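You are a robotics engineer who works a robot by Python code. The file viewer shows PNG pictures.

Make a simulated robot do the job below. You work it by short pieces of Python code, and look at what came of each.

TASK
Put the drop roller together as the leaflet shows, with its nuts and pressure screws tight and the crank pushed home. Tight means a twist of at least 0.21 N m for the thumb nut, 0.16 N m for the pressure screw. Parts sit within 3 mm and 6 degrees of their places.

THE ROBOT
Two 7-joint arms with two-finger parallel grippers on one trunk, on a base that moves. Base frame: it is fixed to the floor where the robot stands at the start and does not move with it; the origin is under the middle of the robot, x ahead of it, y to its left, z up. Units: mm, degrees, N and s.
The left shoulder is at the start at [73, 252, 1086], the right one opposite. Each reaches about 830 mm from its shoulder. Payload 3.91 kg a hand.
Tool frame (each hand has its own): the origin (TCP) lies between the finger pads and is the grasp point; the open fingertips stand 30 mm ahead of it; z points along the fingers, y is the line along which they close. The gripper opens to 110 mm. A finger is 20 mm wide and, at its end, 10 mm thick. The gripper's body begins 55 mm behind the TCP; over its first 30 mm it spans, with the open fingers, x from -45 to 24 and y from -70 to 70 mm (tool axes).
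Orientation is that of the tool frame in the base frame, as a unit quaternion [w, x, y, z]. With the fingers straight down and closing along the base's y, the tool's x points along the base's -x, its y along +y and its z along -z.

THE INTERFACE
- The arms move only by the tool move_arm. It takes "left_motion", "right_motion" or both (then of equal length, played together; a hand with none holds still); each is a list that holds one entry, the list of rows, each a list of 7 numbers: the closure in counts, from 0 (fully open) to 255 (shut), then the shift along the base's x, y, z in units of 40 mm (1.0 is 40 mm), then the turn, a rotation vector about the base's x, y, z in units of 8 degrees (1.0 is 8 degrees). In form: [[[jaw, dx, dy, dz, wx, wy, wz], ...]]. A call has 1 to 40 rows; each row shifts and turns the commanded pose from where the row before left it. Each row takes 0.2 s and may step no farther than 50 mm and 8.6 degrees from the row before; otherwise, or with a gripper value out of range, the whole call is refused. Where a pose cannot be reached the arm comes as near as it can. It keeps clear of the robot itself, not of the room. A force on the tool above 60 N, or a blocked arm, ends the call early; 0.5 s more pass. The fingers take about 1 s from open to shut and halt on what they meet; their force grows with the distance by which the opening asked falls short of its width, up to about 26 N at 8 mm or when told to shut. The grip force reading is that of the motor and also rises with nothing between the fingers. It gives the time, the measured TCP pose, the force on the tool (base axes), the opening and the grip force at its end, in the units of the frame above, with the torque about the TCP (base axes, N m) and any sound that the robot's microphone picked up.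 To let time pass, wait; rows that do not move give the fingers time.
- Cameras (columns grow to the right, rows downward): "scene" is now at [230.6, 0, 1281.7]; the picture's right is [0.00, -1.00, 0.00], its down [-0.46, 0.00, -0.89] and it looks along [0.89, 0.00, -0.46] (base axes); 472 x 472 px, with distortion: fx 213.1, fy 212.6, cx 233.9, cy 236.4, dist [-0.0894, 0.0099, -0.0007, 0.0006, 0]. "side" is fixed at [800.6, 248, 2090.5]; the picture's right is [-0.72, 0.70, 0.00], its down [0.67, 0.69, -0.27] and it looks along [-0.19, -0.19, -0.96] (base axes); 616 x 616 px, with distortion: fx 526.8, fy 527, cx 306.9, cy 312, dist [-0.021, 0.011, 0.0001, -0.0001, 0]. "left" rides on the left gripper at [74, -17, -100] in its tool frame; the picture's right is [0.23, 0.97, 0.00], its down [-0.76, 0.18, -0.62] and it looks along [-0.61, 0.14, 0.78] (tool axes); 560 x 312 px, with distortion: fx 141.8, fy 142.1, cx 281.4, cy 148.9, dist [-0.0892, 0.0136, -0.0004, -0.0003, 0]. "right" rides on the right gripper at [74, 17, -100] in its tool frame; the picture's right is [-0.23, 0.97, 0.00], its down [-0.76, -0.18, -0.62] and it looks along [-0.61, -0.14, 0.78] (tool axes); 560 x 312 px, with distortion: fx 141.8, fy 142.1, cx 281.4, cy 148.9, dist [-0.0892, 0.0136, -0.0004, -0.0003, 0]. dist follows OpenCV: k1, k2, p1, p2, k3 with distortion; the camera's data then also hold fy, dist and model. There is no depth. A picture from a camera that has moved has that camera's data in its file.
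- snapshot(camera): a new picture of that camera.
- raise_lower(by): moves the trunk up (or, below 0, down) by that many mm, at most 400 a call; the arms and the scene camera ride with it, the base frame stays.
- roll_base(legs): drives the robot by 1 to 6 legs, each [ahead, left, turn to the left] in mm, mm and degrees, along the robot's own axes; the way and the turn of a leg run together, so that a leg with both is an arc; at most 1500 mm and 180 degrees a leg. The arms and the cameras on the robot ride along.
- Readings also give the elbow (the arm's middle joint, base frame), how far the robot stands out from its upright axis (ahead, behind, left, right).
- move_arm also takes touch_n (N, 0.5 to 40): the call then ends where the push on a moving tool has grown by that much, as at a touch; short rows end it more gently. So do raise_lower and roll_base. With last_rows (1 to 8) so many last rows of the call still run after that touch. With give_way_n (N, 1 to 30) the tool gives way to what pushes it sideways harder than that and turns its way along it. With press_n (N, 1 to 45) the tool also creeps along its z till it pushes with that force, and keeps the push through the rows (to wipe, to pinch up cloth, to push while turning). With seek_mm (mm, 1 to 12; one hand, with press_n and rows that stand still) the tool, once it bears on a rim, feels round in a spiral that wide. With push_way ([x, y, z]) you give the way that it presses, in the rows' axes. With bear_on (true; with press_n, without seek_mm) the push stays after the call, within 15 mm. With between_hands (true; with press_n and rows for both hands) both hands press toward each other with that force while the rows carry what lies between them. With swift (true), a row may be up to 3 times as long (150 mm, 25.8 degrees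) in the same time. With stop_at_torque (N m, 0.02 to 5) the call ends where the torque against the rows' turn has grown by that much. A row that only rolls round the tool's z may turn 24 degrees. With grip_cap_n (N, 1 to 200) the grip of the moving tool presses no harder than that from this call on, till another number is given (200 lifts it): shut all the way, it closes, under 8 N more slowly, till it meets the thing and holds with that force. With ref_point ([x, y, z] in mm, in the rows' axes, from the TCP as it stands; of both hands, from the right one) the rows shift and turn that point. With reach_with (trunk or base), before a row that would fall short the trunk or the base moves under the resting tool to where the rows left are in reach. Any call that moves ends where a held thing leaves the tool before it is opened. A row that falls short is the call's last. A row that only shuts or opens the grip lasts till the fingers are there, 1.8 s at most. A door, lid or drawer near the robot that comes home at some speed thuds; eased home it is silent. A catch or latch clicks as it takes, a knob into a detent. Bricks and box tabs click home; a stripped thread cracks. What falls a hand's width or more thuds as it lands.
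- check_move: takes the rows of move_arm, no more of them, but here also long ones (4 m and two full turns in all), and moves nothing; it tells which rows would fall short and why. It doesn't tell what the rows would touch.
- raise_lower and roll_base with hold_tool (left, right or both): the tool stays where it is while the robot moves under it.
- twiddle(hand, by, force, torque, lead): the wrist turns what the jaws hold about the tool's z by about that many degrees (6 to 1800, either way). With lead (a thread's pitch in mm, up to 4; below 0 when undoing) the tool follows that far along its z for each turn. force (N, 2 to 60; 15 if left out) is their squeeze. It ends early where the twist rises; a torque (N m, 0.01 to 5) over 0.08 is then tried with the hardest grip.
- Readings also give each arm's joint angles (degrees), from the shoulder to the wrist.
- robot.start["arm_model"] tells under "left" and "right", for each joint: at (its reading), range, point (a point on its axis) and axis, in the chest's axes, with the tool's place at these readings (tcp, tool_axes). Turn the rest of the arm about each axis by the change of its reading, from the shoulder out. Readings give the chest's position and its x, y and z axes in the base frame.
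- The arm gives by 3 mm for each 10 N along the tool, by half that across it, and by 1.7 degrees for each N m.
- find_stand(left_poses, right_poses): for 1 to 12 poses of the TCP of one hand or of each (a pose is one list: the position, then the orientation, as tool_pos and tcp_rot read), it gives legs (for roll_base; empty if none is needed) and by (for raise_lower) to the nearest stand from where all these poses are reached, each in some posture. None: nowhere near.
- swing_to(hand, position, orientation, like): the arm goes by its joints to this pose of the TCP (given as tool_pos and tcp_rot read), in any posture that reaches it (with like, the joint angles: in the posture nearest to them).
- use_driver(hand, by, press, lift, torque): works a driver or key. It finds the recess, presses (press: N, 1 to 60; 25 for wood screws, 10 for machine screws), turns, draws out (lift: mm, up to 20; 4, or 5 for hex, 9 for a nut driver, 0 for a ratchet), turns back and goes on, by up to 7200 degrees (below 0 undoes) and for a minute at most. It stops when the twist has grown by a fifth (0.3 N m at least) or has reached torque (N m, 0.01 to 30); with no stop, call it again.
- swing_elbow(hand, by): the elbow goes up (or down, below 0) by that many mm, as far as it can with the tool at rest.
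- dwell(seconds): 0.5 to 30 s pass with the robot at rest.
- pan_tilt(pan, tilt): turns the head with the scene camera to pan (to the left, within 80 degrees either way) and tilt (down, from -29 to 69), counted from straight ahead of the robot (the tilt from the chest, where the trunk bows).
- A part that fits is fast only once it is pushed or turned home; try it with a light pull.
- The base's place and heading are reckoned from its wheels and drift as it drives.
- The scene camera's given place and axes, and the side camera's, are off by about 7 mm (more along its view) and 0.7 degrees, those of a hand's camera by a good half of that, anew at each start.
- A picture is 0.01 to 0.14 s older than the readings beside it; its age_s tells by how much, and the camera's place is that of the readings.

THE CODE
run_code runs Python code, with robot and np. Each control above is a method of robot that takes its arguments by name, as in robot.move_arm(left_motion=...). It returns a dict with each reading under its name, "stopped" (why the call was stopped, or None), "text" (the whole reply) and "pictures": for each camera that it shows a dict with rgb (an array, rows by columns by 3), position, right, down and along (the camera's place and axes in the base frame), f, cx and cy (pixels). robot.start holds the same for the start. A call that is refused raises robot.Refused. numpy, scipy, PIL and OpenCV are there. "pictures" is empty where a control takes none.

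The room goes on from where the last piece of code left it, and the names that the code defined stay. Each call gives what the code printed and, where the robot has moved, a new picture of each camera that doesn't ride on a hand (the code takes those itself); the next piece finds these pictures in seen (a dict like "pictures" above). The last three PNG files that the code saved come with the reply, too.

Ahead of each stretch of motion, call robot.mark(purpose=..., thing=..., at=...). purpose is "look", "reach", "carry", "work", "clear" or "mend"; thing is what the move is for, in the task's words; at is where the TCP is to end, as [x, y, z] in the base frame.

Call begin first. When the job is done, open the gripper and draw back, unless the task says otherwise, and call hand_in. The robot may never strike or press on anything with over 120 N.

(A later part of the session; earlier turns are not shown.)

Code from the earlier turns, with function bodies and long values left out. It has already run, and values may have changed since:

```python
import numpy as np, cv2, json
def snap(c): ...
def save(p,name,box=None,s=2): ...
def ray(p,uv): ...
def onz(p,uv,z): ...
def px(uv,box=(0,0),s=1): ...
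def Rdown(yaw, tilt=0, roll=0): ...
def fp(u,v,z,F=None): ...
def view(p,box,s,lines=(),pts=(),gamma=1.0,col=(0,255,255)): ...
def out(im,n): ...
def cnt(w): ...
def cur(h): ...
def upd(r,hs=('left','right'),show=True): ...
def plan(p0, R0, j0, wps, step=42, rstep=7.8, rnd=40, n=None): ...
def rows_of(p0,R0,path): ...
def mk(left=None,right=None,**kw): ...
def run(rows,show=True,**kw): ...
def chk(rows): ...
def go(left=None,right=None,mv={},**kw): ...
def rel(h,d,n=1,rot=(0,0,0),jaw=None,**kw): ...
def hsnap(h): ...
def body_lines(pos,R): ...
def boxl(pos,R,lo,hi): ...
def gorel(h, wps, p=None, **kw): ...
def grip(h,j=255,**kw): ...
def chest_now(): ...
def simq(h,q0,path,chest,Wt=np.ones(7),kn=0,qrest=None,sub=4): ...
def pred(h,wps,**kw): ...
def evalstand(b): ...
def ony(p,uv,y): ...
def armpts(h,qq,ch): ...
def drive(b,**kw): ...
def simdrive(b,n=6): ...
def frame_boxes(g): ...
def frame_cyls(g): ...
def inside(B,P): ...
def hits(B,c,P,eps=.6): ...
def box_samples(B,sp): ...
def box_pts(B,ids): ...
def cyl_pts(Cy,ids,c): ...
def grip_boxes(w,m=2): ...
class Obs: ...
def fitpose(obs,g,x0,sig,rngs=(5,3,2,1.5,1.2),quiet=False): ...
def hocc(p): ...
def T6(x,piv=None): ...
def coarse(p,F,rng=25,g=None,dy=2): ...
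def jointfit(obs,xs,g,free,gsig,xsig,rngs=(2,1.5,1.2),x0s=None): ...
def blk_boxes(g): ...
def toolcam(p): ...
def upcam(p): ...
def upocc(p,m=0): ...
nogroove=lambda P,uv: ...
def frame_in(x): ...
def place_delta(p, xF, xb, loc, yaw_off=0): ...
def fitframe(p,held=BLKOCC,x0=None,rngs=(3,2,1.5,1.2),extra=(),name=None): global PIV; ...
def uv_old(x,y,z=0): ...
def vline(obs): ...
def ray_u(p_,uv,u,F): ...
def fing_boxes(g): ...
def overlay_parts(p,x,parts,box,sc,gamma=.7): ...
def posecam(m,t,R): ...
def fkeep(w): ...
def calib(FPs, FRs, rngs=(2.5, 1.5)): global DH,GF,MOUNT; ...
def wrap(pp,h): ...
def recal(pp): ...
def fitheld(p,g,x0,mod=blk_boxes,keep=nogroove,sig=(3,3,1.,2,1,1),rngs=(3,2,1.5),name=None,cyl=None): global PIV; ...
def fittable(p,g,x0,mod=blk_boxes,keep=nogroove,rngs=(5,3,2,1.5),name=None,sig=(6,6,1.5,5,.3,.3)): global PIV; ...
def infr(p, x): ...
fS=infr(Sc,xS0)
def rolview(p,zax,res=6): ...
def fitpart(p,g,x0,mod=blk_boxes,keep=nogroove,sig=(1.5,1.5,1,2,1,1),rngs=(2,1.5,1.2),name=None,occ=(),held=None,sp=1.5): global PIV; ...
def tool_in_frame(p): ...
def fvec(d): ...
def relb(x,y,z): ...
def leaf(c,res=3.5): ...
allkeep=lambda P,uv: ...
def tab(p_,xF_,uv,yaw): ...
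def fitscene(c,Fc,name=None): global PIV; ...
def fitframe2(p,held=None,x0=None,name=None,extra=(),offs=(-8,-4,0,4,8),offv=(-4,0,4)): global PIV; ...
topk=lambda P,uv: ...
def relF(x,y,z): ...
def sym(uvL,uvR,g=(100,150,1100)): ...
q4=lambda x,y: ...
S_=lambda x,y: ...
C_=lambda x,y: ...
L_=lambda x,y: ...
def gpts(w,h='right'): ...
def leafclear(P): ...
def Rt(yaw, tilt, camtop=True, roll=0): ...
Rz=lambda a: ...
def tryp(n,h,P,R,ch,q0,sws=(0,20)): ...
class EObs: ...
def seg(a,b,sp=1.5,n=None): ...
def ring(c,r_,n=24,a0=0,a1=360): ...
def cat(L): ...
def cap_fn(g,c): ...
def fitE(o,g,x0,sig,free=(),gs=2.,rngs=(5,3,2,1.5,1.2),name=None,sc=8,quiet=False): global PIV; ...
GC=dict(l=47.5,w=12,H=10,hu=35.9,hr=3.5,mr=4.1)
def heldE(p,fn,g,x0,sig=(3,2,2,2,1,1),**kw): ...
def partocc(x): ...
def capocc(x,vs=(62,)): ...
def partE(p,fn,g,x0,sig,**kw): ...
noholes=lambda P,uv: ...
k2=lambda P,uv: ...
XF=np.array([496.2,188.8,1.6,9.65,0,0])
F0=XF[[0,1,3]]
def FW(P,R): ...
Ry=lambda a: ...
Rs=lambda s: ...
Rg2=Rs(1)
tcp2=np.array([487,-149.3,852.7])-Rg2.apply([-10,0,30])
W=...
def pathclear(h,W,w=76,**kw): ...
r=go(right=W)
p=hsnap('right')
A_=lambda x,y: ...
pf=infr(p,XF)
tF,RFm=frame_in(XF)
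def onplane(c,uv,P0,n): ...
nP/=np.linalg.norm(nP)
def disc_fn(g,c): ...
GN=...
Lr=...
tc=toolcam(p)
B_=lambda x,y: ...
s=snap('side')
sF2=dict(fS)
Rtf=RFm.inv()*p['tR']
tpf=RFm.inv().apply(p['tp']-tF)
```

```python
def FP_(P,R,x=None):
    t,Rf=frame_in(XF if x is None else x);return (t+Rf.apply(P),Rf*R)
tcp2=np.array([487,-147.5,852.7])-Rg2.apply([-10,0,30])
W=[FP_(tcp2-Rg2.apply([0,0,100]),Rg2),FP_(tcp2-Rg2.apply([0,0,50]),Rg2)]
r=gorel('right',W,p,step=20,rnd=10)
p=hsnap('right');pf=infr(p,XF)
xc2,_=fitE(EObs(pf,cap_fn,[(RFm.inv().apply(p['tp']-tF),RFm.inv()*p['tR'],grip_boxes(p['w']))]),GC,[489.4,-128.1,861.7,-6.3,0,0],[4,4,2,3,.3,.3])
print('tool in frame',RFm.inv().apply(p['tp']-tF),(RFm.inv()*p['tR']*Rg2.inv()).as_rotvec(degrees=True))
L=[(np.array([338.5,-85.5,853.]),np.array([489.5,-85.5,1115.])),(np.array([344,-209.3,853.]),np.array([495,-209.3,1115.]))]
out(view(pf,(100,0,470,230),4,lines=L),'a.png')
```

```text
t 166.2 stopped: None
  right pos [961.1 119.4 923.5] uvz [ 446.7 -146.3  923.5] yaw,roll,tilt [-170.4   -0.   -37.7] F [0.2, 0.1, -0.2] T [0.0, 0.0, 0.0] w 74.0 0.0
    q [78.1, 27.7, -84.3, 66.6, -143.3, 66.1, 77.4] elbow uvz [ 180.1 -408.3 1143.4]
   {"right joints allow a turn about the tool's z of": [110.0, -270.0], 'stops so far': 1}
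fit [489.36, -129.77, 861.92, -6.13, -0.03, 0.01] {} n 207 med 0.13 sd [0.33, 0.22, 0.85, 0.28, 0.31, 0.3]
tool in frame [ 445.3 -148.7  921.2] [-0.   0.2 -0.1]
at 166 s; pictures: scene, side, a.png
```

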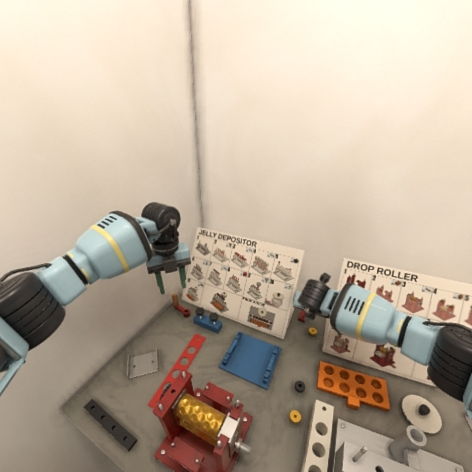

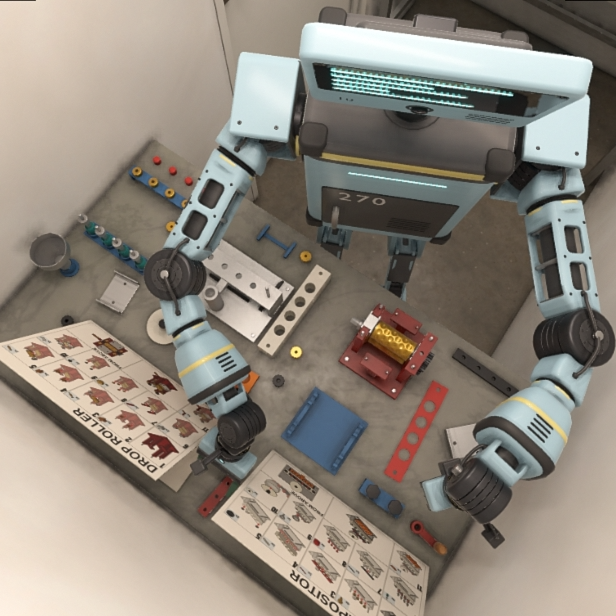

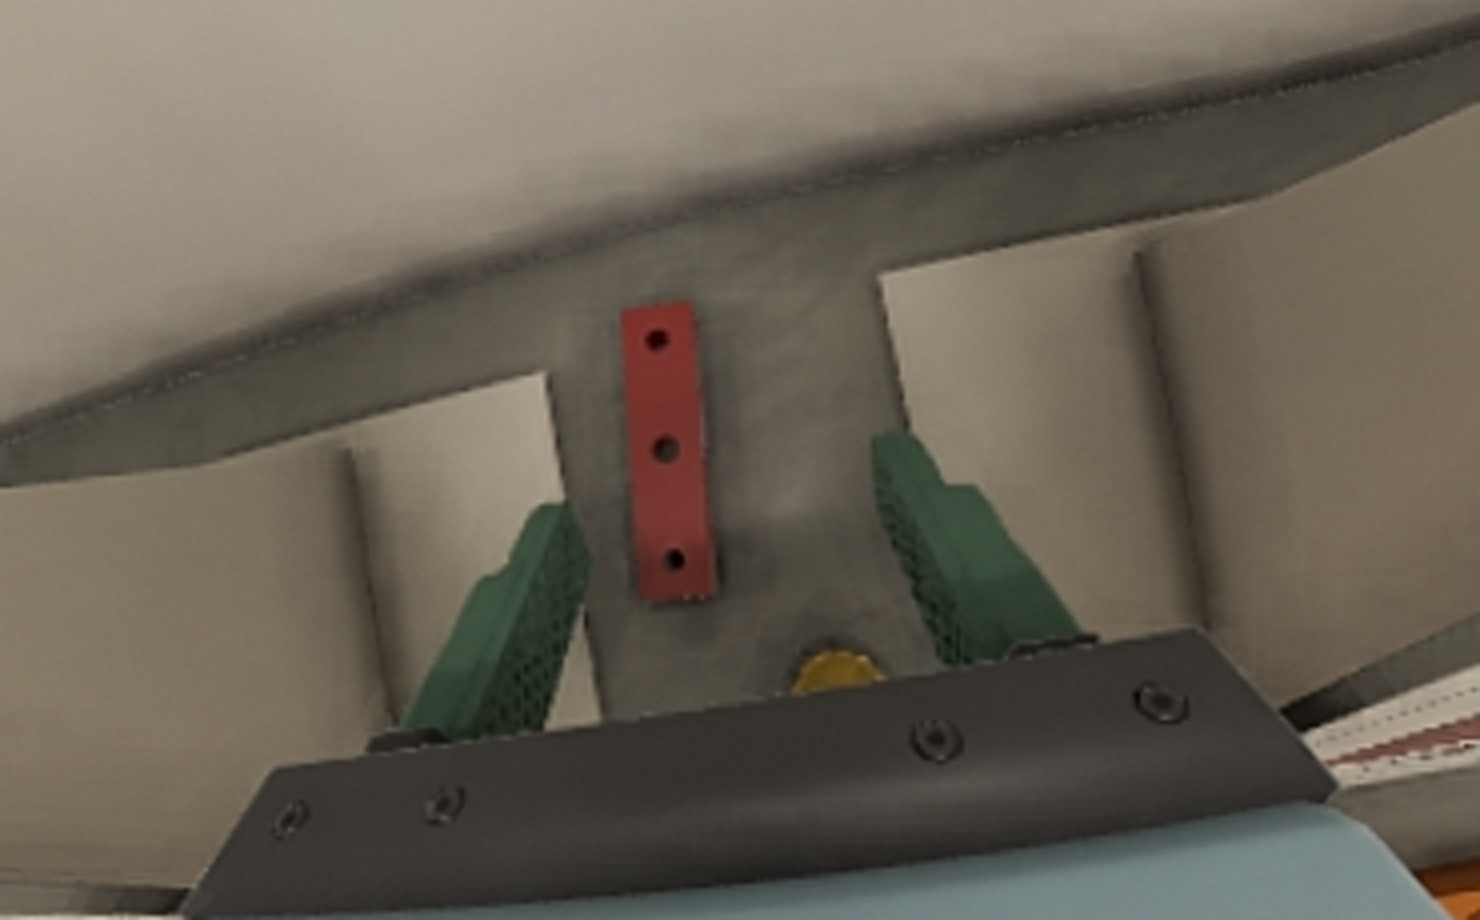

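```python
tg=np.array([487,-129.77-19.2,852.9])-Rg2.apply([-10,0,30])
r=gorel('right',[FP_(tg,Rg2)],p,step=8,mv=dict(touch_n=6))
p=hsnap('right');save(p,'a.png',box=(150,0,420,200),s=4)
if not r['stopped']:
    r=run({'right':[[cnt(w_),0,0,0,0,0,0] for w_ in(52,30)]+[[255,0,0,0,0,0,0]]})
    p=hsnap('right');save(p,'b.png',box=(150,0,420,200),s=4)
```

```text
t 168.7 stopped: None
  right pos [991.1 124.1 884.2] uvz [ 477.1 -146.7  884.2] yaw,roll,tilt [-170.4   -0.   -37.7] F [0.1, 0.0, 0.2] T [-0.01, 0.0, 0.0] w 74.0 0.1
    q [76.1, 21.3, -84.1, 49.7, -142.4, 56.5, 71.7] elbow uvz [ 167.3 -372.1 1126.1]
   {"right joints allow a turn about the tool's z of": [110.0, -260.0], 'stops so far': 1}
t 170.1 stopped: None
  right pos [991.2 123.7 884.4] uvz [ 477.1 -147.2  884.4] yaw,roll,tilt [-170.5    0.2  -38.3] F [-1.5, 0.0, 1.1] T [0.06, 0.02, 0.04] w 23.4 26.1
    q [76.0, 21.4, -84.3, 50.2, -143.1, 56.6, 72.5] elbow uvz [ 173.1 -373.6 1128.5]
   {'left_mean force': [-0.09, -0.21, 0.17], 'right_mean force': [0.07, 0.56, 0.13], "right joints allow a turn about the tool's z of": [110.0, -260.0], 'stops so far': 1}
at 170 s; pictures: scene, side, a.png, b.png
```

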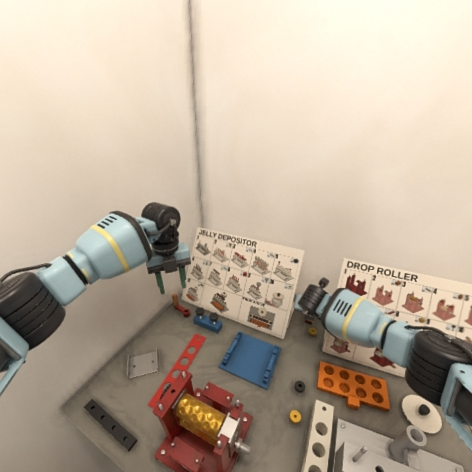

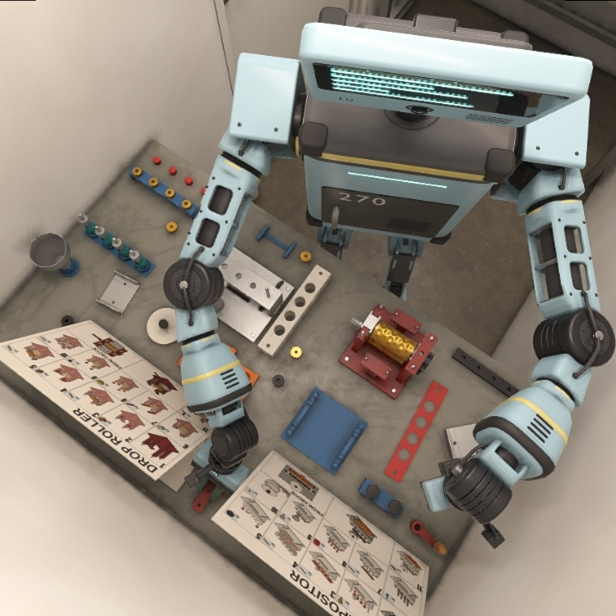

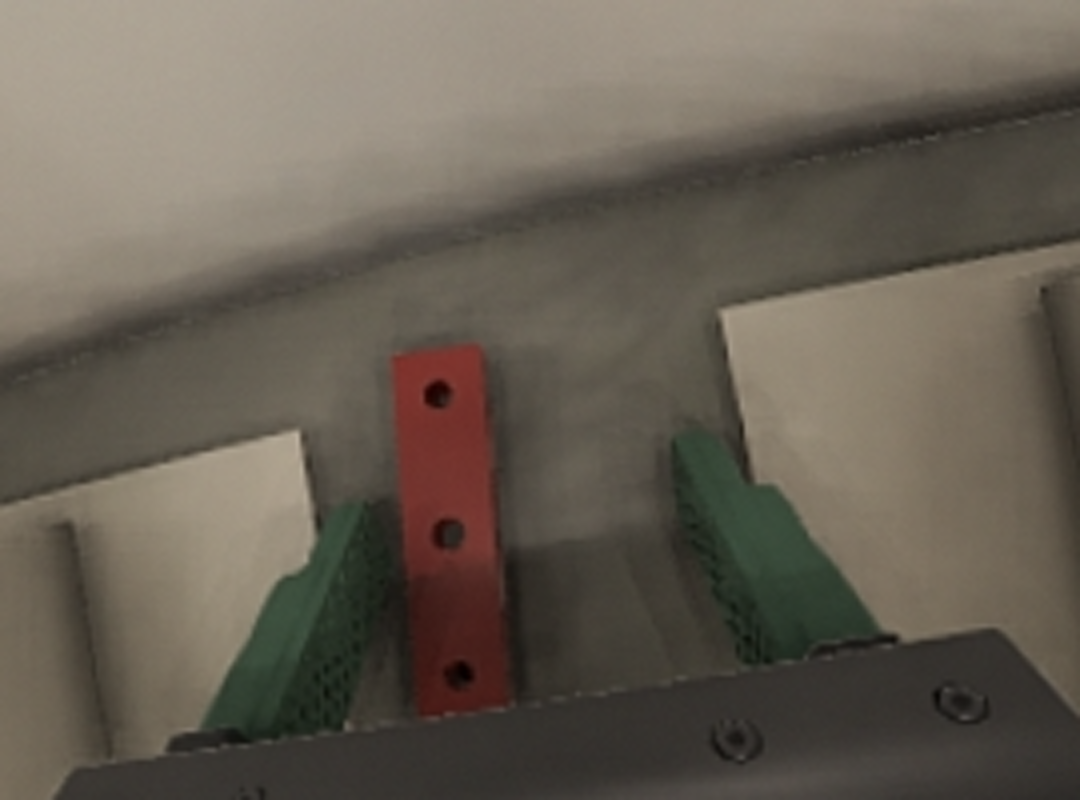

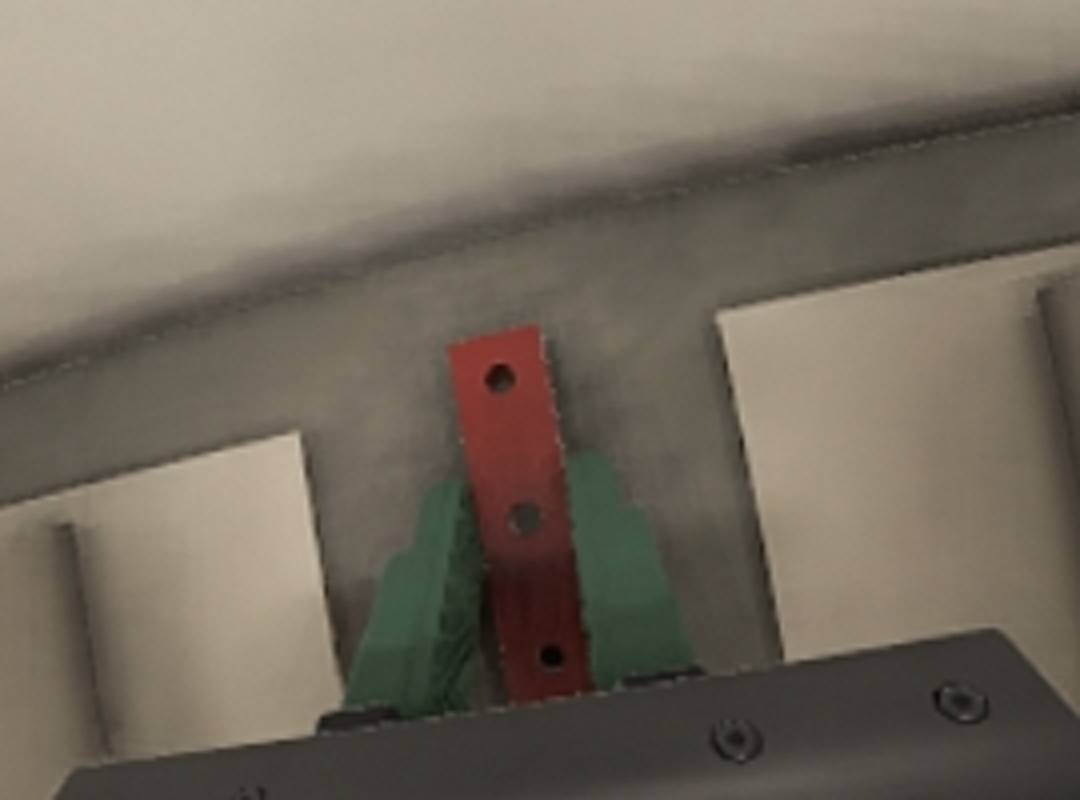

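```python
def held_level(p,fn,g,x0,sig,Rl,**kw):
    # fit a held part in axes that are level when the tool has orientation Rl; origin at the TCP
    c=toolcam(p)
    for k in('position','right','down','along'): c[k]=Rl.apply(c[k])
    return fitE(EObs(c,fn,[(np.zeros(3),Rl,grip_boxes(p['w']))],kw.pop('keep',None)),g,x0,sig,**kw)
xh,_=held_level(p,cap_fn,GC,[13,0,-21,0,0,0],[4,2,3,2,1,1],Rg2,name='a.png',sc=10)
Rpl=Rz(180)*Rg2
P0,R0=cur('right');back=lambda d:(P0-R0.apply([0,0,d]),R0)
W=[back(165),FW((305,-147,1068),Rz(12)*Rg2),FW((200,-135,1080),Rz(70)*Rg2),FW((100,-100,1082),Rz(130)*Rg2),FW((22,-64,1078),Rz(178)*Rg2),FW((xh[0],-62,1060),Rpl)]
Q,E=pred('right',W,rnd=25);print(pathclear('right',W,24,rnd=25));rows=mk(right=W,rnd=25);print(len(rows['right']),chk(rows))
```

```text
fit [13.71, -0.14, -21.23, -0.3, 0.11, -0.0] {} n 97 med 0.13 sd [0.32, 0.24, 1.02, 0.35, 0.94, 0.97]
right elbow v range -553.0 -364.0 z min 1132.0 end [ 186.5 -364.1 1181.5] q end [ 86.1  21.2 -81.  102.8 -64.9  85.6 -73.3] margin [82. 44. 63. 18. 20. 27. 88.]
[3.4 7.6]
30 every row is in reach
at 170 s; pictures: scene, side, a.png
```

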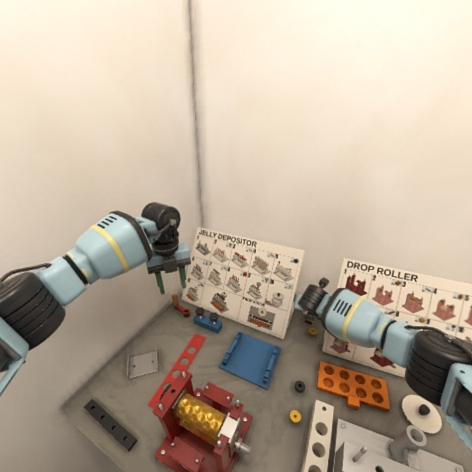

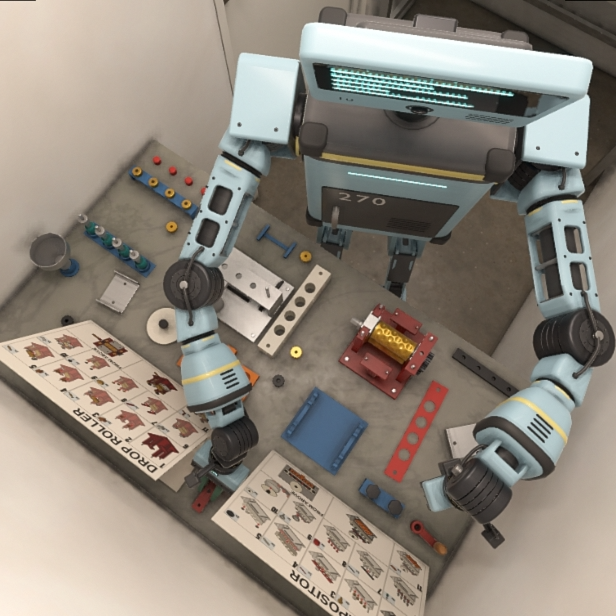

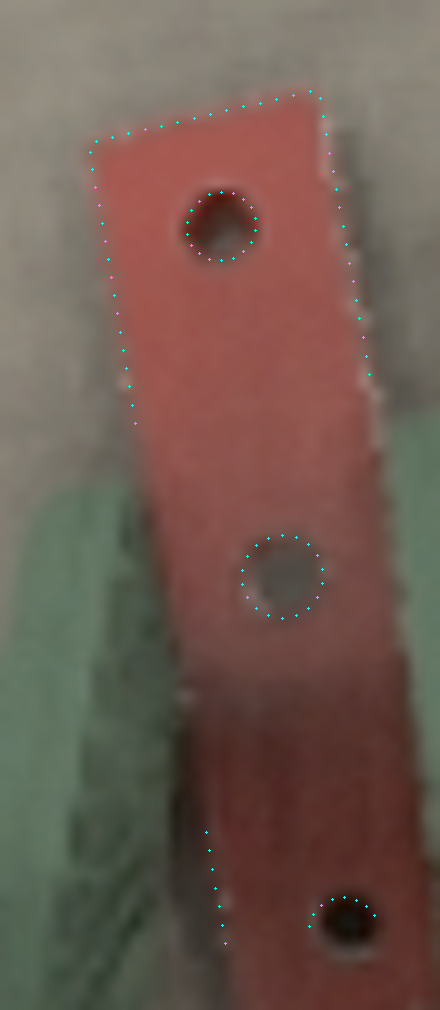

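```python
ds=[6,20,40,62,86,112,140]
path=[(P0-R0.apply([0,0,d]),R0,255) for d in ds]
rest=plan(path[-1][0],R0,255,[back(175)]+W[1:],rnd=25)
rows={'right':rows_of(P0,R0,path+rest)};t=chk(rows);print(len(rows['right']),t)
if 'every row' in t:
    robot.mark(purpose='carry',thing='red cap',at=FW((xh[0],-62,1029),Rpl)[0].round().tolist())
    r=run(rows)
    p=hsnap('right')
    xh2,_=held_level(p,cap_fn,GC,xh,[2,2,2,2,3,1],Rg2,name='b.png',sc=10,rngs=(3,2,1.5,1.2))
    C2OCC=lambda p:[(p['tp'],p['tR']*Rg2.inv(),np.array([[[xh2[0]-50,-14,-35],[xh2[0]+50,14,-20.]]]))]
    x=fitframe2(p,None,name='a.png',offs=(-3,0,3),offv=(-2,2),extra=partocc(XF)+capocc(XF)+C2OCC(p));print(tool_in_frame(p))
```

```text
33 every row is in reach
t 177.2 stopped: None
  right pos [ 520.9  128.  1062.6] uvz [  14.2  -64.1 1062.6] yaw,roll,tilt [  9.8  -0.3 -37.7] F [-0.8, 0.2, -1.5] T [0.0, -0.06, 0.01] w 23.4 26.0
    q [86.7, 21.2, -81.2, 103.1, -64.8, 85.7, -73.0] elbow uvz [ 185.7 -363.2 1183.8]
   {"right joints allow a turn about the tool's z of": [300.0, -100.0], 'stops so far': 1}
fit [14.09, -0.18, -21.76, 0.09, 0.54, -0.13] {} n 96 med 0.17 sd [0.27, 0.32, 1.4, 0.47, 1.78, 1.07]
[(238.0, [496.3, 189.0]), (234.0, [496.4, 188.9]), (233.0, [496.3, 189.0]), (233.0, [496.3, 189.0]), (231.0, [496.2, 189.2])]
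fit [496.4, 188.91, 4.59, 9.73, -0.17, -0.53] n 274 med px 0.19 sd [0.29, 0.54, 0.98, 0.27, 0.2, 0.34]
(array([  13.5,  -64.6, 1057.5]), array([ 0.2, 37.9,  0.2]))
at 177 s; pictures: scene, side, b.png, a.png
```

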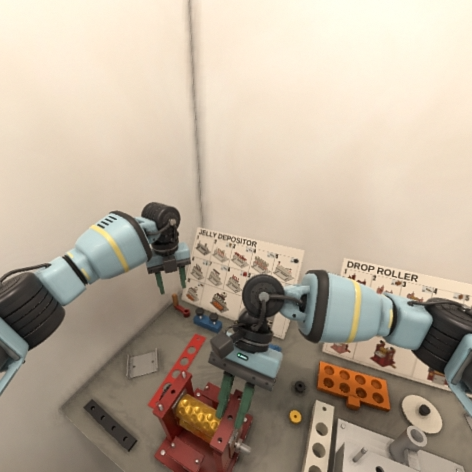

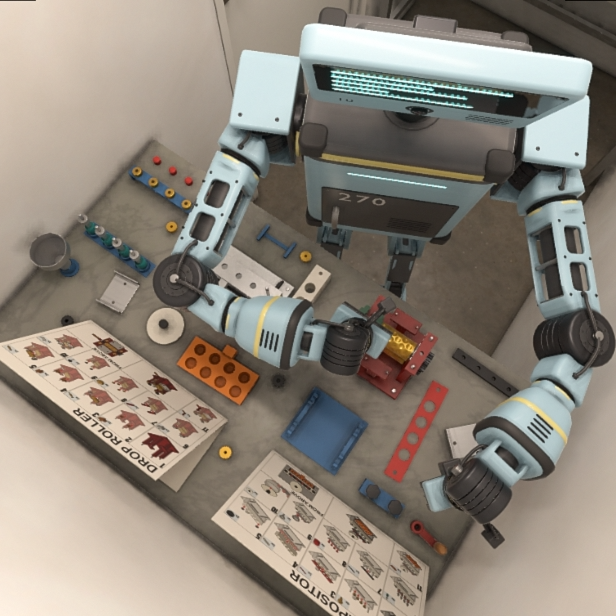

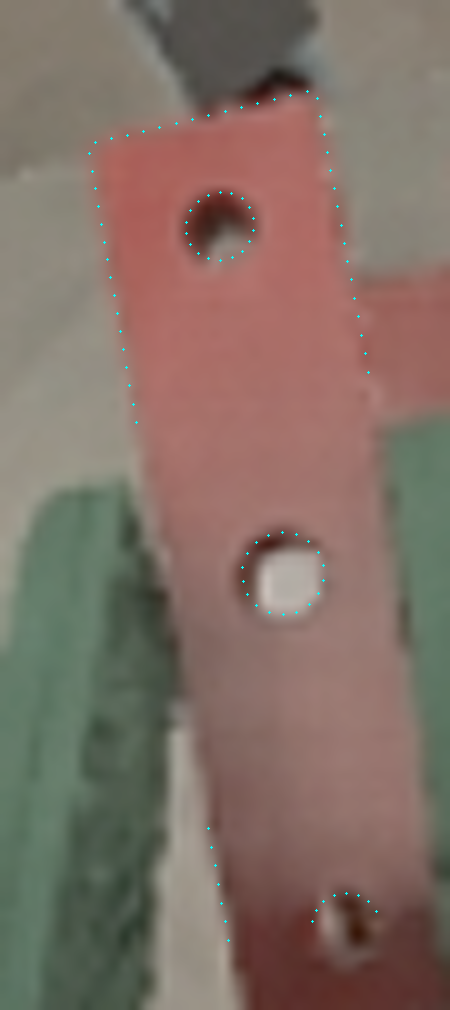

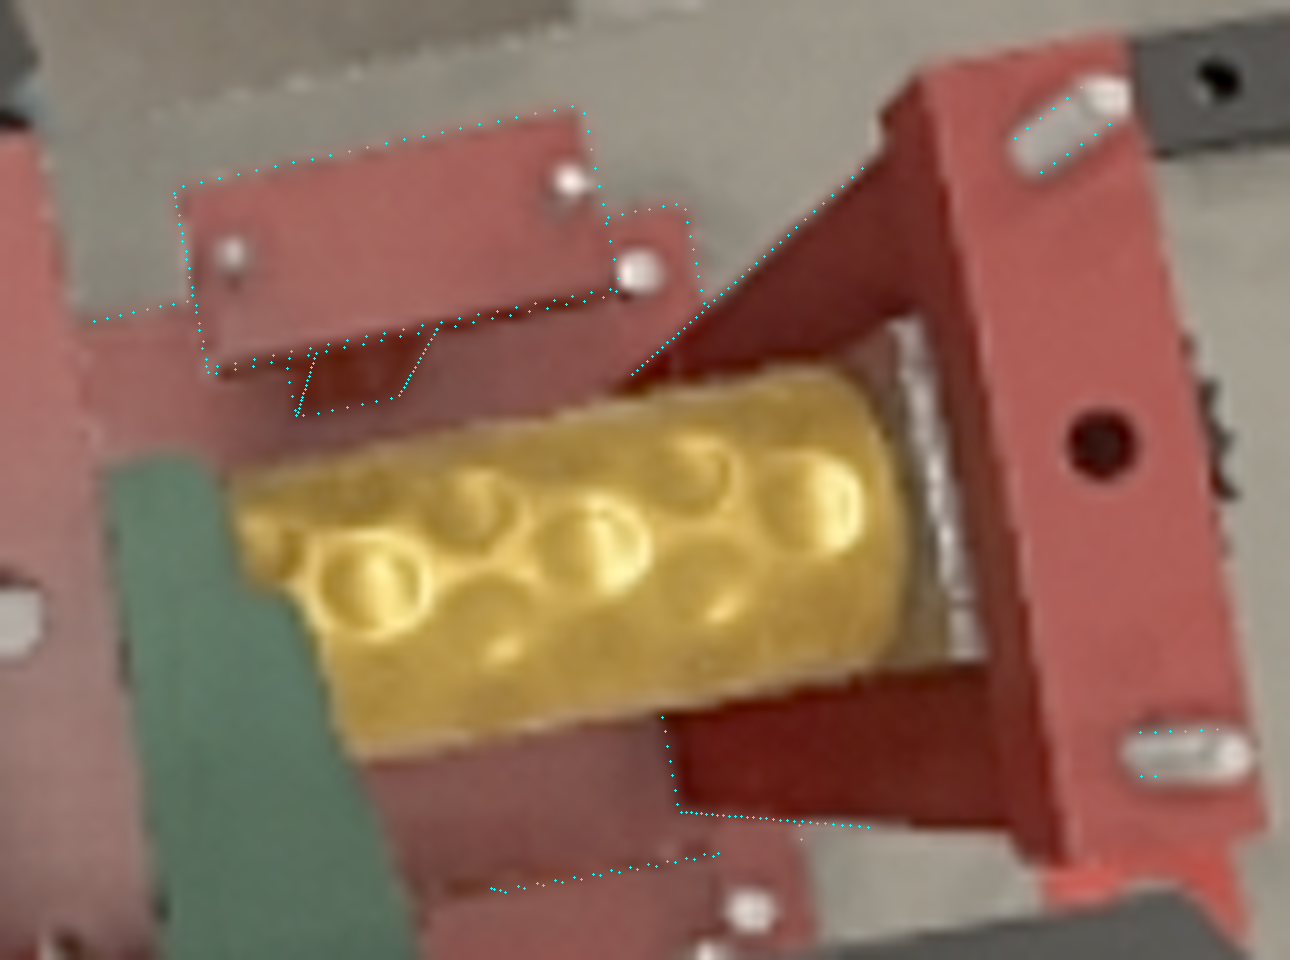

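```python
d=Rz(F0[2]).apply([0.3,2.4,-2.5])
r=rel('right',d,n=1)
p=hsnap('right')
x=fitframe(p,None,x0=[496.3,188.9,2.5,9.7,0,0],extra=partocc(XF)+capocc(XF)+C2OCC(p));print(tool_in_frame(p))
t,R=frame_in(x);L=[]
for a in(1,-1):
    Pp,_=ring((a*35.9,-62,1021),2.6,12);L+=[(t+R.apply(Pp[i]),t+R.apply(Pp[(i+1)%12])) for i in range(12)]
out(np.hstack([view(p,(255,75,310,180),10,gamma=.8),view(p,(255,75,310,180),10,lines=L,gamma=.8)]),'b.png')
```

```text
t 177.8 stopped: None
  right pos [ 520.3  131.7 1058.6] uvz [  14.2  -60.3 1058.6] yaw,roll,tilt [  9.7  -0.3 -37.7] F [-0.2, -0.5, -1.8] T [0.02, -0.01, -0.01] w 23.4 26.4
    q [86.4, 20.8, -81.4, 102.5, -65.0, 85.6, -73.3] elbow uvz [ 189.2 -362.7 1181. ]
   {"right joints allow a turn about the tool's z of": [300.0, -100.0], 'stops so far': 1}
fit [496.54, 189.68, 3.7, 9.5, -0.25, -0.25] n 270 med px 0.17 sd [0.37, 0.56, 1.13, 0.31, 0.26, 0.36]
(array([  14.3,  -61.9, 1056.5]), array([ 0.1, 37.9, -0.1]))
at 178 s; pictures: scene, side, b.png
```

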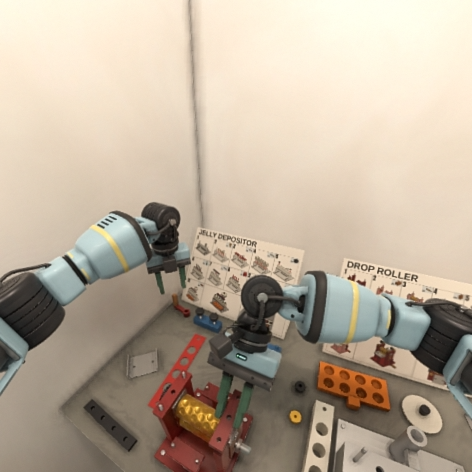

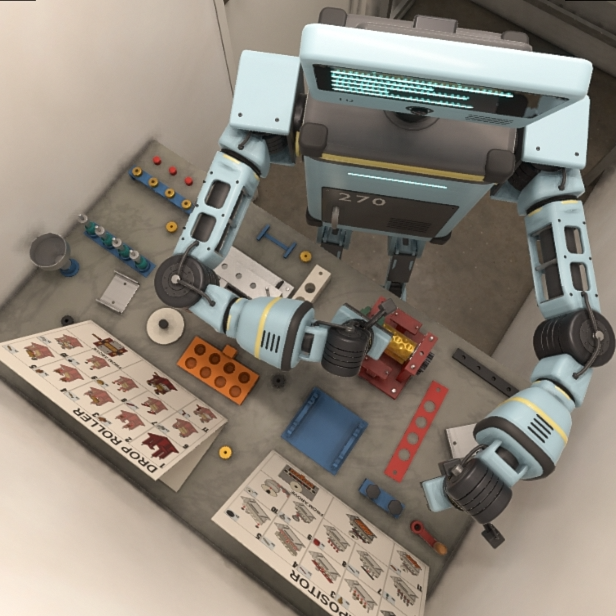

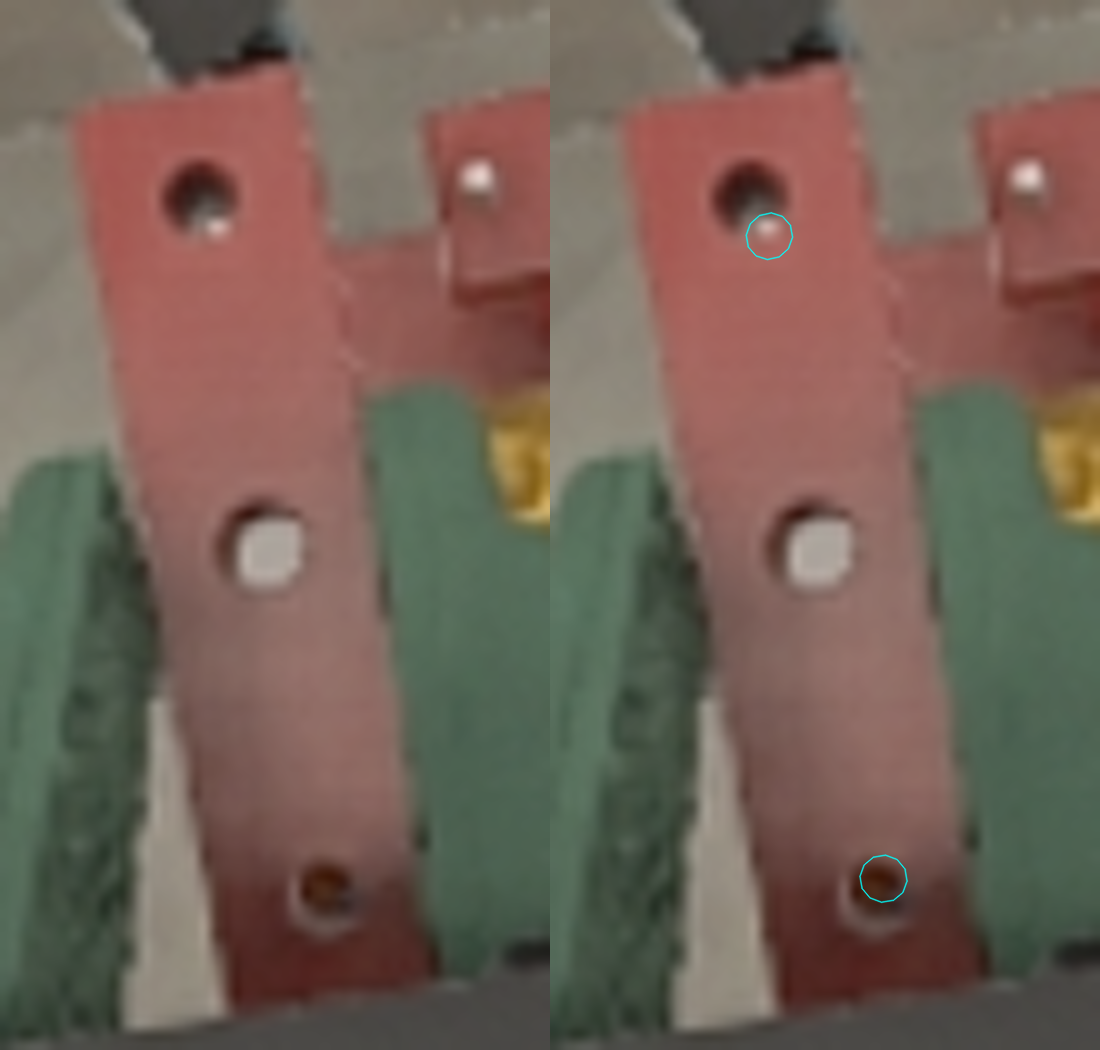

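```python
d=Rz(F0[2]).apply([-0.3,-0.1,0])
rows=[[255,d[0]/40,d[1]/40,-1.5/40,0,0,0]]+[[255,0,0,-2/40,0,0,0]]*3+[[255,0,0,-4.5/40,0,0,0]]*4+[[255,0,0,-2/40,0,0,0]]
r=run({'right':rows},touch_n=6)
p=hsnap('right')
x=fitframe(p,None,x0=[496.3,188.9,2.5,9.7,0,0],extra=partocc(XF)+capocc(XF)+C2OCC(p));print(tool_in_frame(p))
out(view(p,(220,60,380,190),7,gamma=.8),'a.png')
```

```text
t 179.9 stopped: None
  right pos [ 518.9  131.5 1032. ] uvz [  12.8  -60.3 1032. ] yaw,roll,tilt [  9.7  -0.3 -37.8] F [-0.6, 0.1, -1.0] T [-0.01, -0.01, -0.03] w 23.4 26.3
    q [84.0, 20.8, -83.0, 101.7, -67.6, 84.2, -75.0] elbow uvz [ 184.6 -363.4 1170. ]
   {"right joints allow a turn about the tool's z of": [300.0, -100.0], 'stops so far': 1}
fit [496.12, 188.5, 1.45, 9.5, -0.04, 0.02] n 222 med px 0.18 sd [0.24, 0.27, 0.9, 0.18, 0.17, 0.2]
(array([  13.8,  -61.4, 1031. ]), array([-0.1, 37.9, -0.4]))
at 180 s; pictures: scene, side, a.png
```

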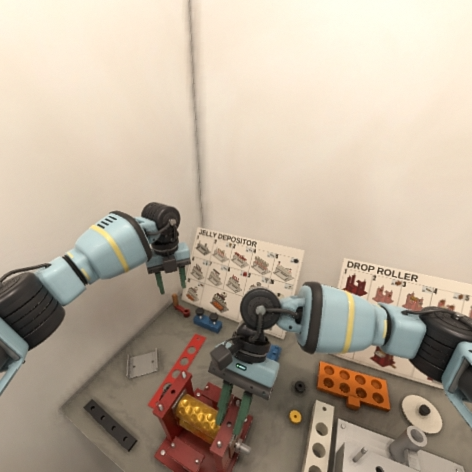

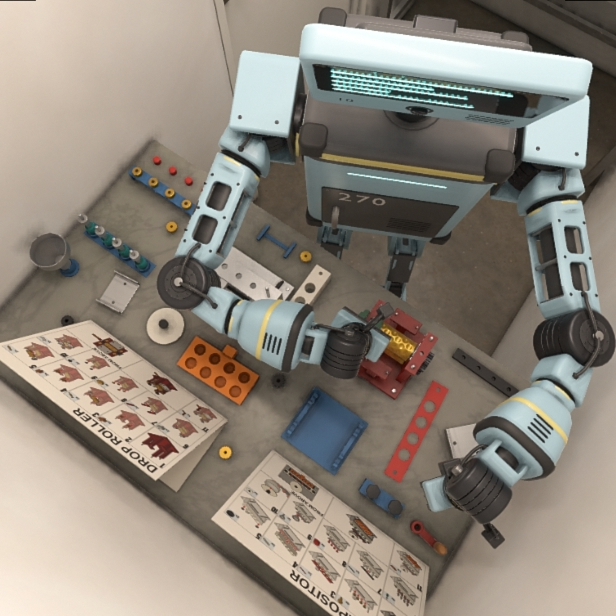

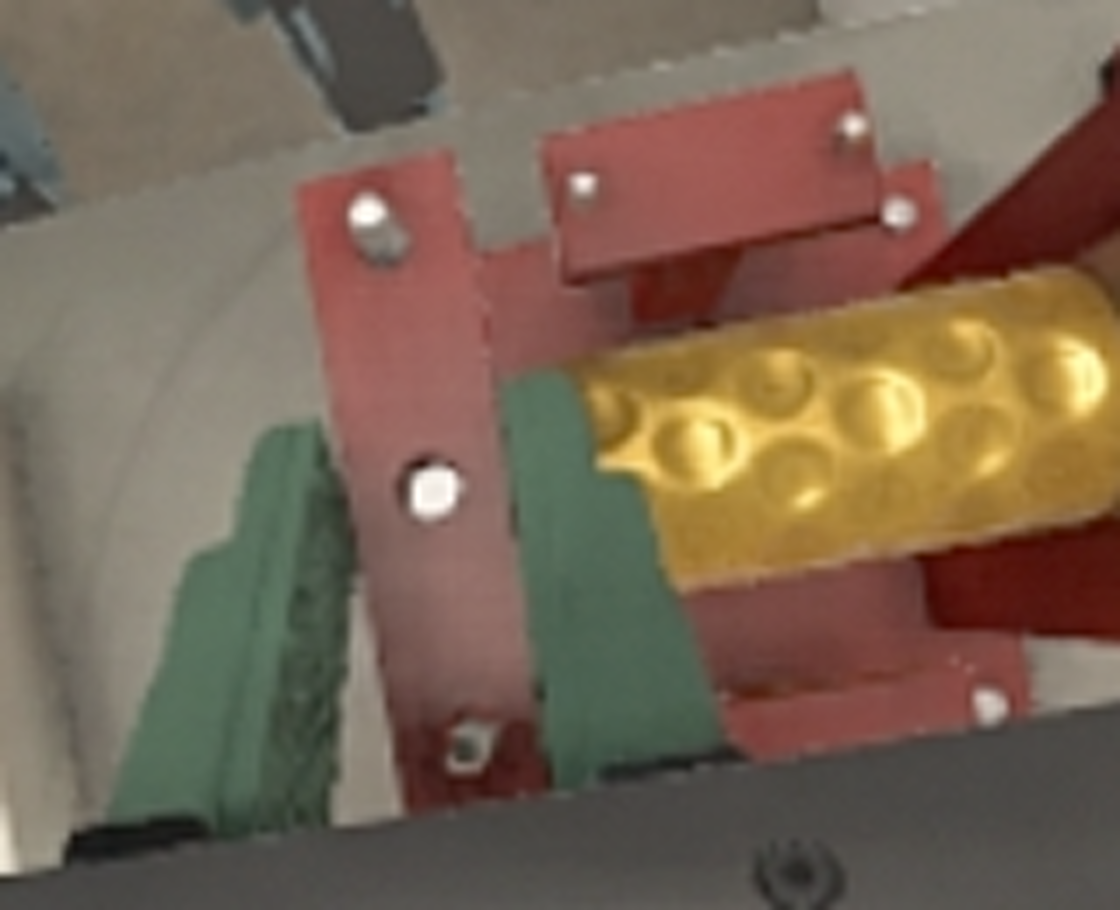

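```python
r=rel('right',[0,0,-2.5],n=1,touch_n=6)
robot.mark(purpose='clear',thing='red cap',at=fp(35,-62,1075).round().tolist())
j=cnt(42);dd=Rz(F0[2]).apply([12,0,43])/40
r=run({'right':[[j,0,0,0,0,0,0]]+[[j,*(dd*k),0,0,0] for k in(.25,.5,.25)]})
p=hsnap('right')
x=fitframe(p,None,x0=[496.3,188.9,2,9.6,0,0],extra=partocc(XF)+capocc(XF,(62,-62)));print(tool_in_frame(p))
xc,_=partE(p,cap_fn,GC,[0,-62,1007,0,0,0],[1,2,3,2,2,.5],keep=noholes,rngs=(2,1.5,1.2),name='a.png',sc=10)
xc,_=partE(p,cap_fn,GC,[0,62,1007,0,0,0],[1,1,3,2,2,.5],keep=noholes,rngs=(2,1.5,1.2),name='b.png',sc=10)
def gpts(w,h='right'):
    P=[]
    def bx(lo,hi,n=(3,5,5)):
        P.append(np.array(np.meshgrid(*[np.linspace(lo[i],hi[i],n[i]) for i in range(3)])).reshape(3,-1).T)
    bx((-22,-57,-108),(22,57,-55),(5,24,8));bx((-45,-15,-108),(-23,15,-58))
    for s in(1,-1):
        bx((-10,s*w/2,8),(10,s*(w/2+10),30),(2,2,3));bx((-11,s*w/2,-55),(11,s*(w/2+16),8),(2,2,6))
    s=1 if h=='right' else -1
    bx((58,s*17-18,-122),(94,s*17+18,-83),(3,3,3))
    a=np.linspace(0,2*np.pi,24,endpoint=False)
    for z,r_ in((-120,38),(-140,45),(-160,52),(-190,62),(-220,52)): P.append(np.c_[r_*np.cos(a),r_*np.sin(a),z+0*a])
    return np.vstack(P)
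def leafclear(P):
    o=[]
    for (u0,v0),(u1,v1),s in(((338.5,-85.5),(489,-86.5),1),((344,-209.5),(496,-209),-1)):
        d=np.array([u1-u0,262.]);Ln=np.linalg.norm(d);d/=Ln
        a=(P[:,0]-u0)*d[0]+(P[:,2]-852)*d[1];front=-((P[:,0]-u0)*d[1]-(P[:,2]-852)*d[0])
        lat=-s*(P[:,1]-(v0+(v1-v0)*np.clip(a/Ln,0,1)));up=P[:,2]-1116
        D=np.c_[front,lat,up];o.append(np.where((D>0).any(1),np.linalg.norm(np.maximum(D,0),axis=1),D.max(1)).min())
    return np.array(o)
nutF=np.array([403.2,-169.2,0])
for yaw in(-70,-60,-50,-40,-30,-15,0,15):
    R=Rdown(yaw);print(yaw,[(o,leafclear(nutF+[0,0,883]+R.apply(gpts(2*(abs(o)+18))+[0,o,0])).round().tolist()) for o in(0,6,12,18,22)])
```

```text
t 180.4 stopped: None
  right pos [ 521.   132.3 1032.7] uvz [  15.   -59.9 1032.7] yaw,roll,tilt [  9.9  -0.2 -38.1] F [0.2, -0.3, 3.8] T [-0.04, 0.17, 0.0] w 23.4 26.0
    q [83.7, 20.8, -83.0, 101.5, -67.5, 84.2, -75.4] elbow uvz [ 182.7 -362.8 1165.1]
   {"right joints allow a turn about the tool's z of": [300.0, -100.0], 'stops so far': 1}
t 182.3 stopped: None
  right pos [ 530.7  133.  1072.4] uvz [  24.7  -60.8 1072.4] yaw,roll,tilt [  9.8  -0.3 -38.1] F [0.2, 0.2, -1.3] T [-0.01, 0.04, -0.01] w 41.4 0.2
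    q [87.2, 21.1, -79.8, 101.0, -63.6, 87.7, -74.2] elbow uvz [ 186.7 -364.1 1188.5]
   {"right joints allow a turn about the tool's z of": [300.0, -100.0], 'stops so far': 1}
fit [496.02, 188.1, 3.28, 9.89, 0.01, -0.24] n 292 med px 0.14 sd [0.25, 0.33, 1.04, 0.21, 0.21, 0.25]
(array([  24.9,  -62.4, 1069.4]), array([-0. , 38.1,  0. ]))
fit [-0.87, -61.89, 1006.95, 0.08, -0.5, -0.01] {} n 143 med 0.18 sd [0.38, 0.22, 1.27, 0.38, 1.68, 0.5]
fit [-0.15, 62.36, 1007.4, 0.01, 0.1, 0.0] {} n 189 med 0.1 sd [0.29, 0.55, 0.94, 0.67, 1.1, 0.45]
-70 [(0, [-0.0, -7.0]), (6, [-5.0, -5.0]), (12, [-10.0, -3.0]), (18, [-15.0, -1.0]), (22, [-18.0, 0.0])]
-60 [(0, [7.0, -6.0]), (6, [3.0, -3.0]), (12, [-2.0, -0.0]), (18, [-6.0, 3.0]), (22, [-9.0, 5.0])]
-50 [(0, [19.0, -4.0]), (6, [14.0, -0.0]), (12, [9.0, 3.0]), (18, [5.0, 3.0]), (22, [2.0, 3.0])]
-40 [(0, [25.0, -2.0]), (6, [21.0, -2.0]), (12, [16.0, -1.0]), (18, [11.0, -1.0]), (22, [8.0, -1.0])]
-30 [(0, [23.0, -6.0]), (6, [18.0, -6.0]), (12, [12.0, -6.0]), (18, [7.0, -5.0]), (22, [4.0, -1.0])]
-15 [(0, [23.0, -15.0]), (6, [17.0, -15.0]), (12, [11.0, -9.0]), (18, [5.0, -3.0]), (22, [1.0, 1.0])]
0 [(0, [26.0, -17.0]), (6, [20.0, -11.0]), (12, [14.0, -5.0]), (18, [8.0, 1.0]), (22, [4.0, 5.0])]
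15 [(0, [22.0, -15.0]), (6, [17.0, -10.0]), (12, [11.0, -6.0]), (18, [5.0, -0.0]), (22, [1.0, 3.0])]
at 182 s; pictures: scene, side, a.png, b.png
```

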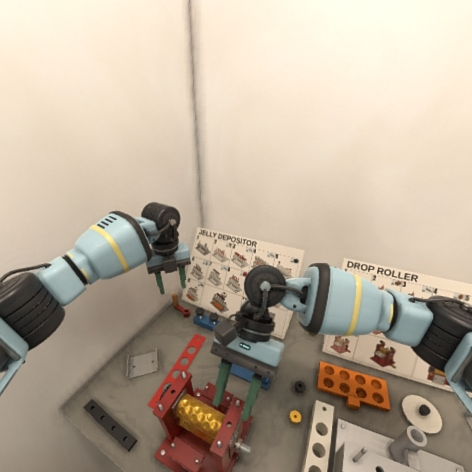

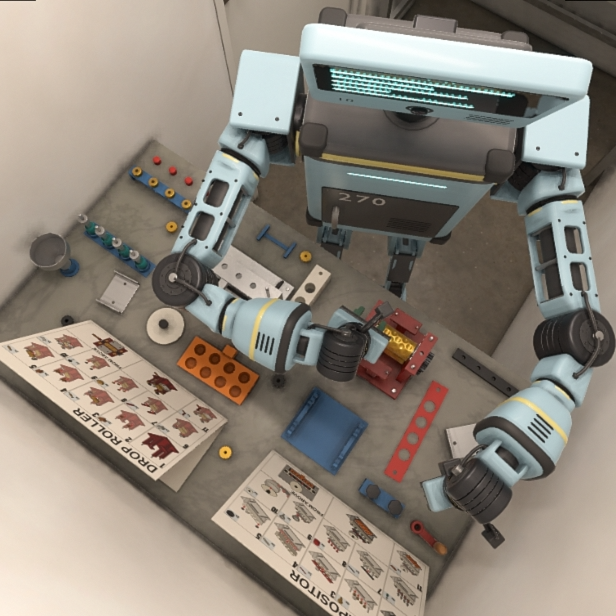

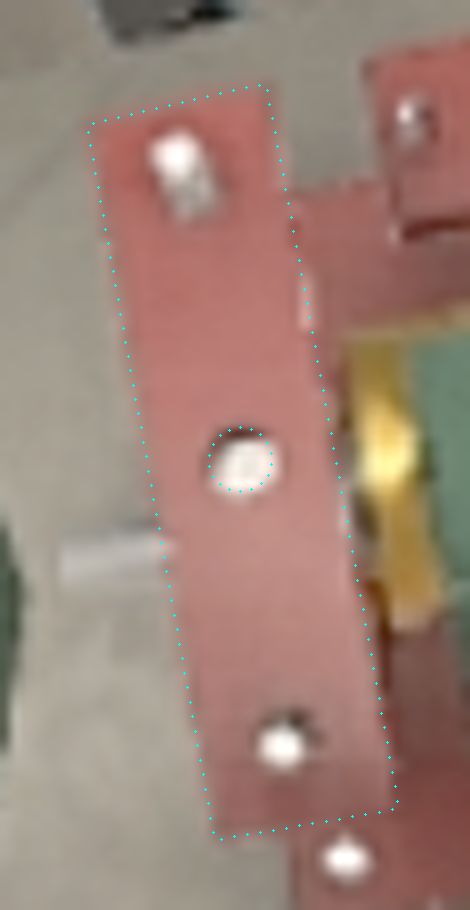

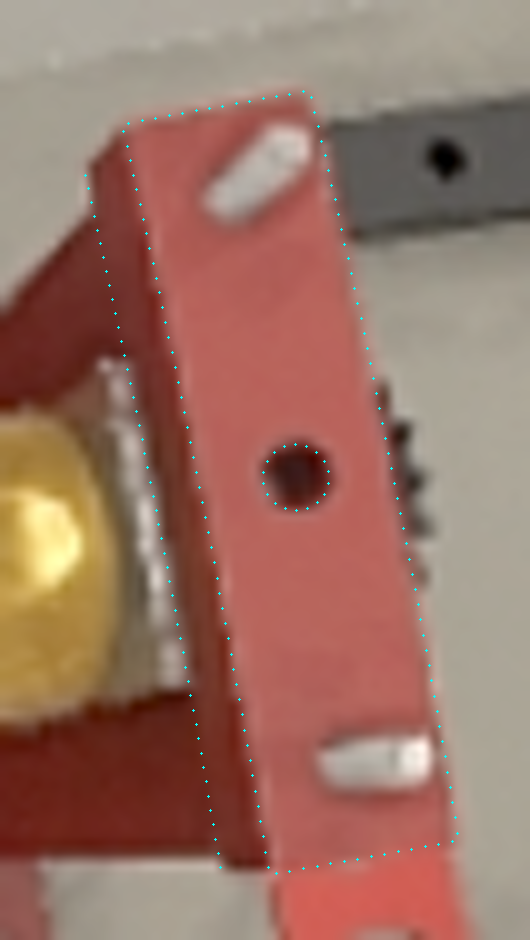

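```python
GC['H']=12
W=[FW((130,-100,1060),Rdown(0,-20))+(cnt(60),),FW((320,-147,985),Rdown(0))+(cnt(80),),FW((376,-147.6,922),Rdown(0))+(cnt(80),)]
Q,E=pred('right',W);print(pathclear('right',W,80));print(chk(mk(right=W+[FW((403,-147.6,882.7),Rdown(0))])))
robot.mark(purpose='reach',thing='thumb nut',at=FW((403,-147.6,883),Rdown(0))[0].round().tolist())
r=go(right=W)
p=hsnap('right');pf=infr(p,XF);tF,RFm=frame_in(XF)
print('tool in frame',RFm.inv().apply(p['tp']-tF),(RFm.inv()*p['tR']*Rdown(0).inv()).as_rotvec(degrees=True))
L=[(np.array([338.5,-85.5,853.]),np.array([489.5,-86.5,1115.])),(np.array([344,-209.5,853.]),np.array([495,-209,1115.]))]
out(view(pf,(110,0,450,220),4,lines=L),'a.png')
xn,g_=fitE(EObs(pf,disc_fn,[]),GN,[403.2,-169.2,861,0,0,0],[4,4,2,.1,.1,.1],free=('r','hr'),name='b.png',sc=20)
```

```text
right elbow v range -429.0 -371.0 z min 1178.0 end [ 189.  -384.6 1178.4] q end [  86.3   24.8  -90.1   55.5  -96.8   78.5 -122.6] margin [77. 46. 57. 43. 67. 22. 49.]
[5.7 5.8]
every row is in reach
t 185.0 stopped: None
  right pos [893.  107.1 923.1] uvz [ 377.5 -147.1  923.1] yaw,roll,tilt [9.8 0.2 0. ] F [-0.4, -0.6, -0.9] T [0.03, -0.02, -0.04] w 79.3 0.1
    q [86.2, 24.7, -89.5, 55.0, -97.1, 78.6, -123.2] elbow uvz [ 187.7 -384.6 1176.5]
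   {"right joints allow a turn about the tool's z of": [300.0, -50.0], 'stops so far': 1}
tool in frame [ 378.8 -149.1  922. ] [0.2 0.  0.1]
fit [406.7, -170.49, 861.24, 0.0, -0.0, -0.0] {'r': 14.08, 'hr': 2.85} n 52 med 0.13 sd [1.37, 0.6, 2.16, 0.1, 0.1, 0.1, 0.33, 0.43]
at 185 s; pictures: scene, side, a.png, b.png
```

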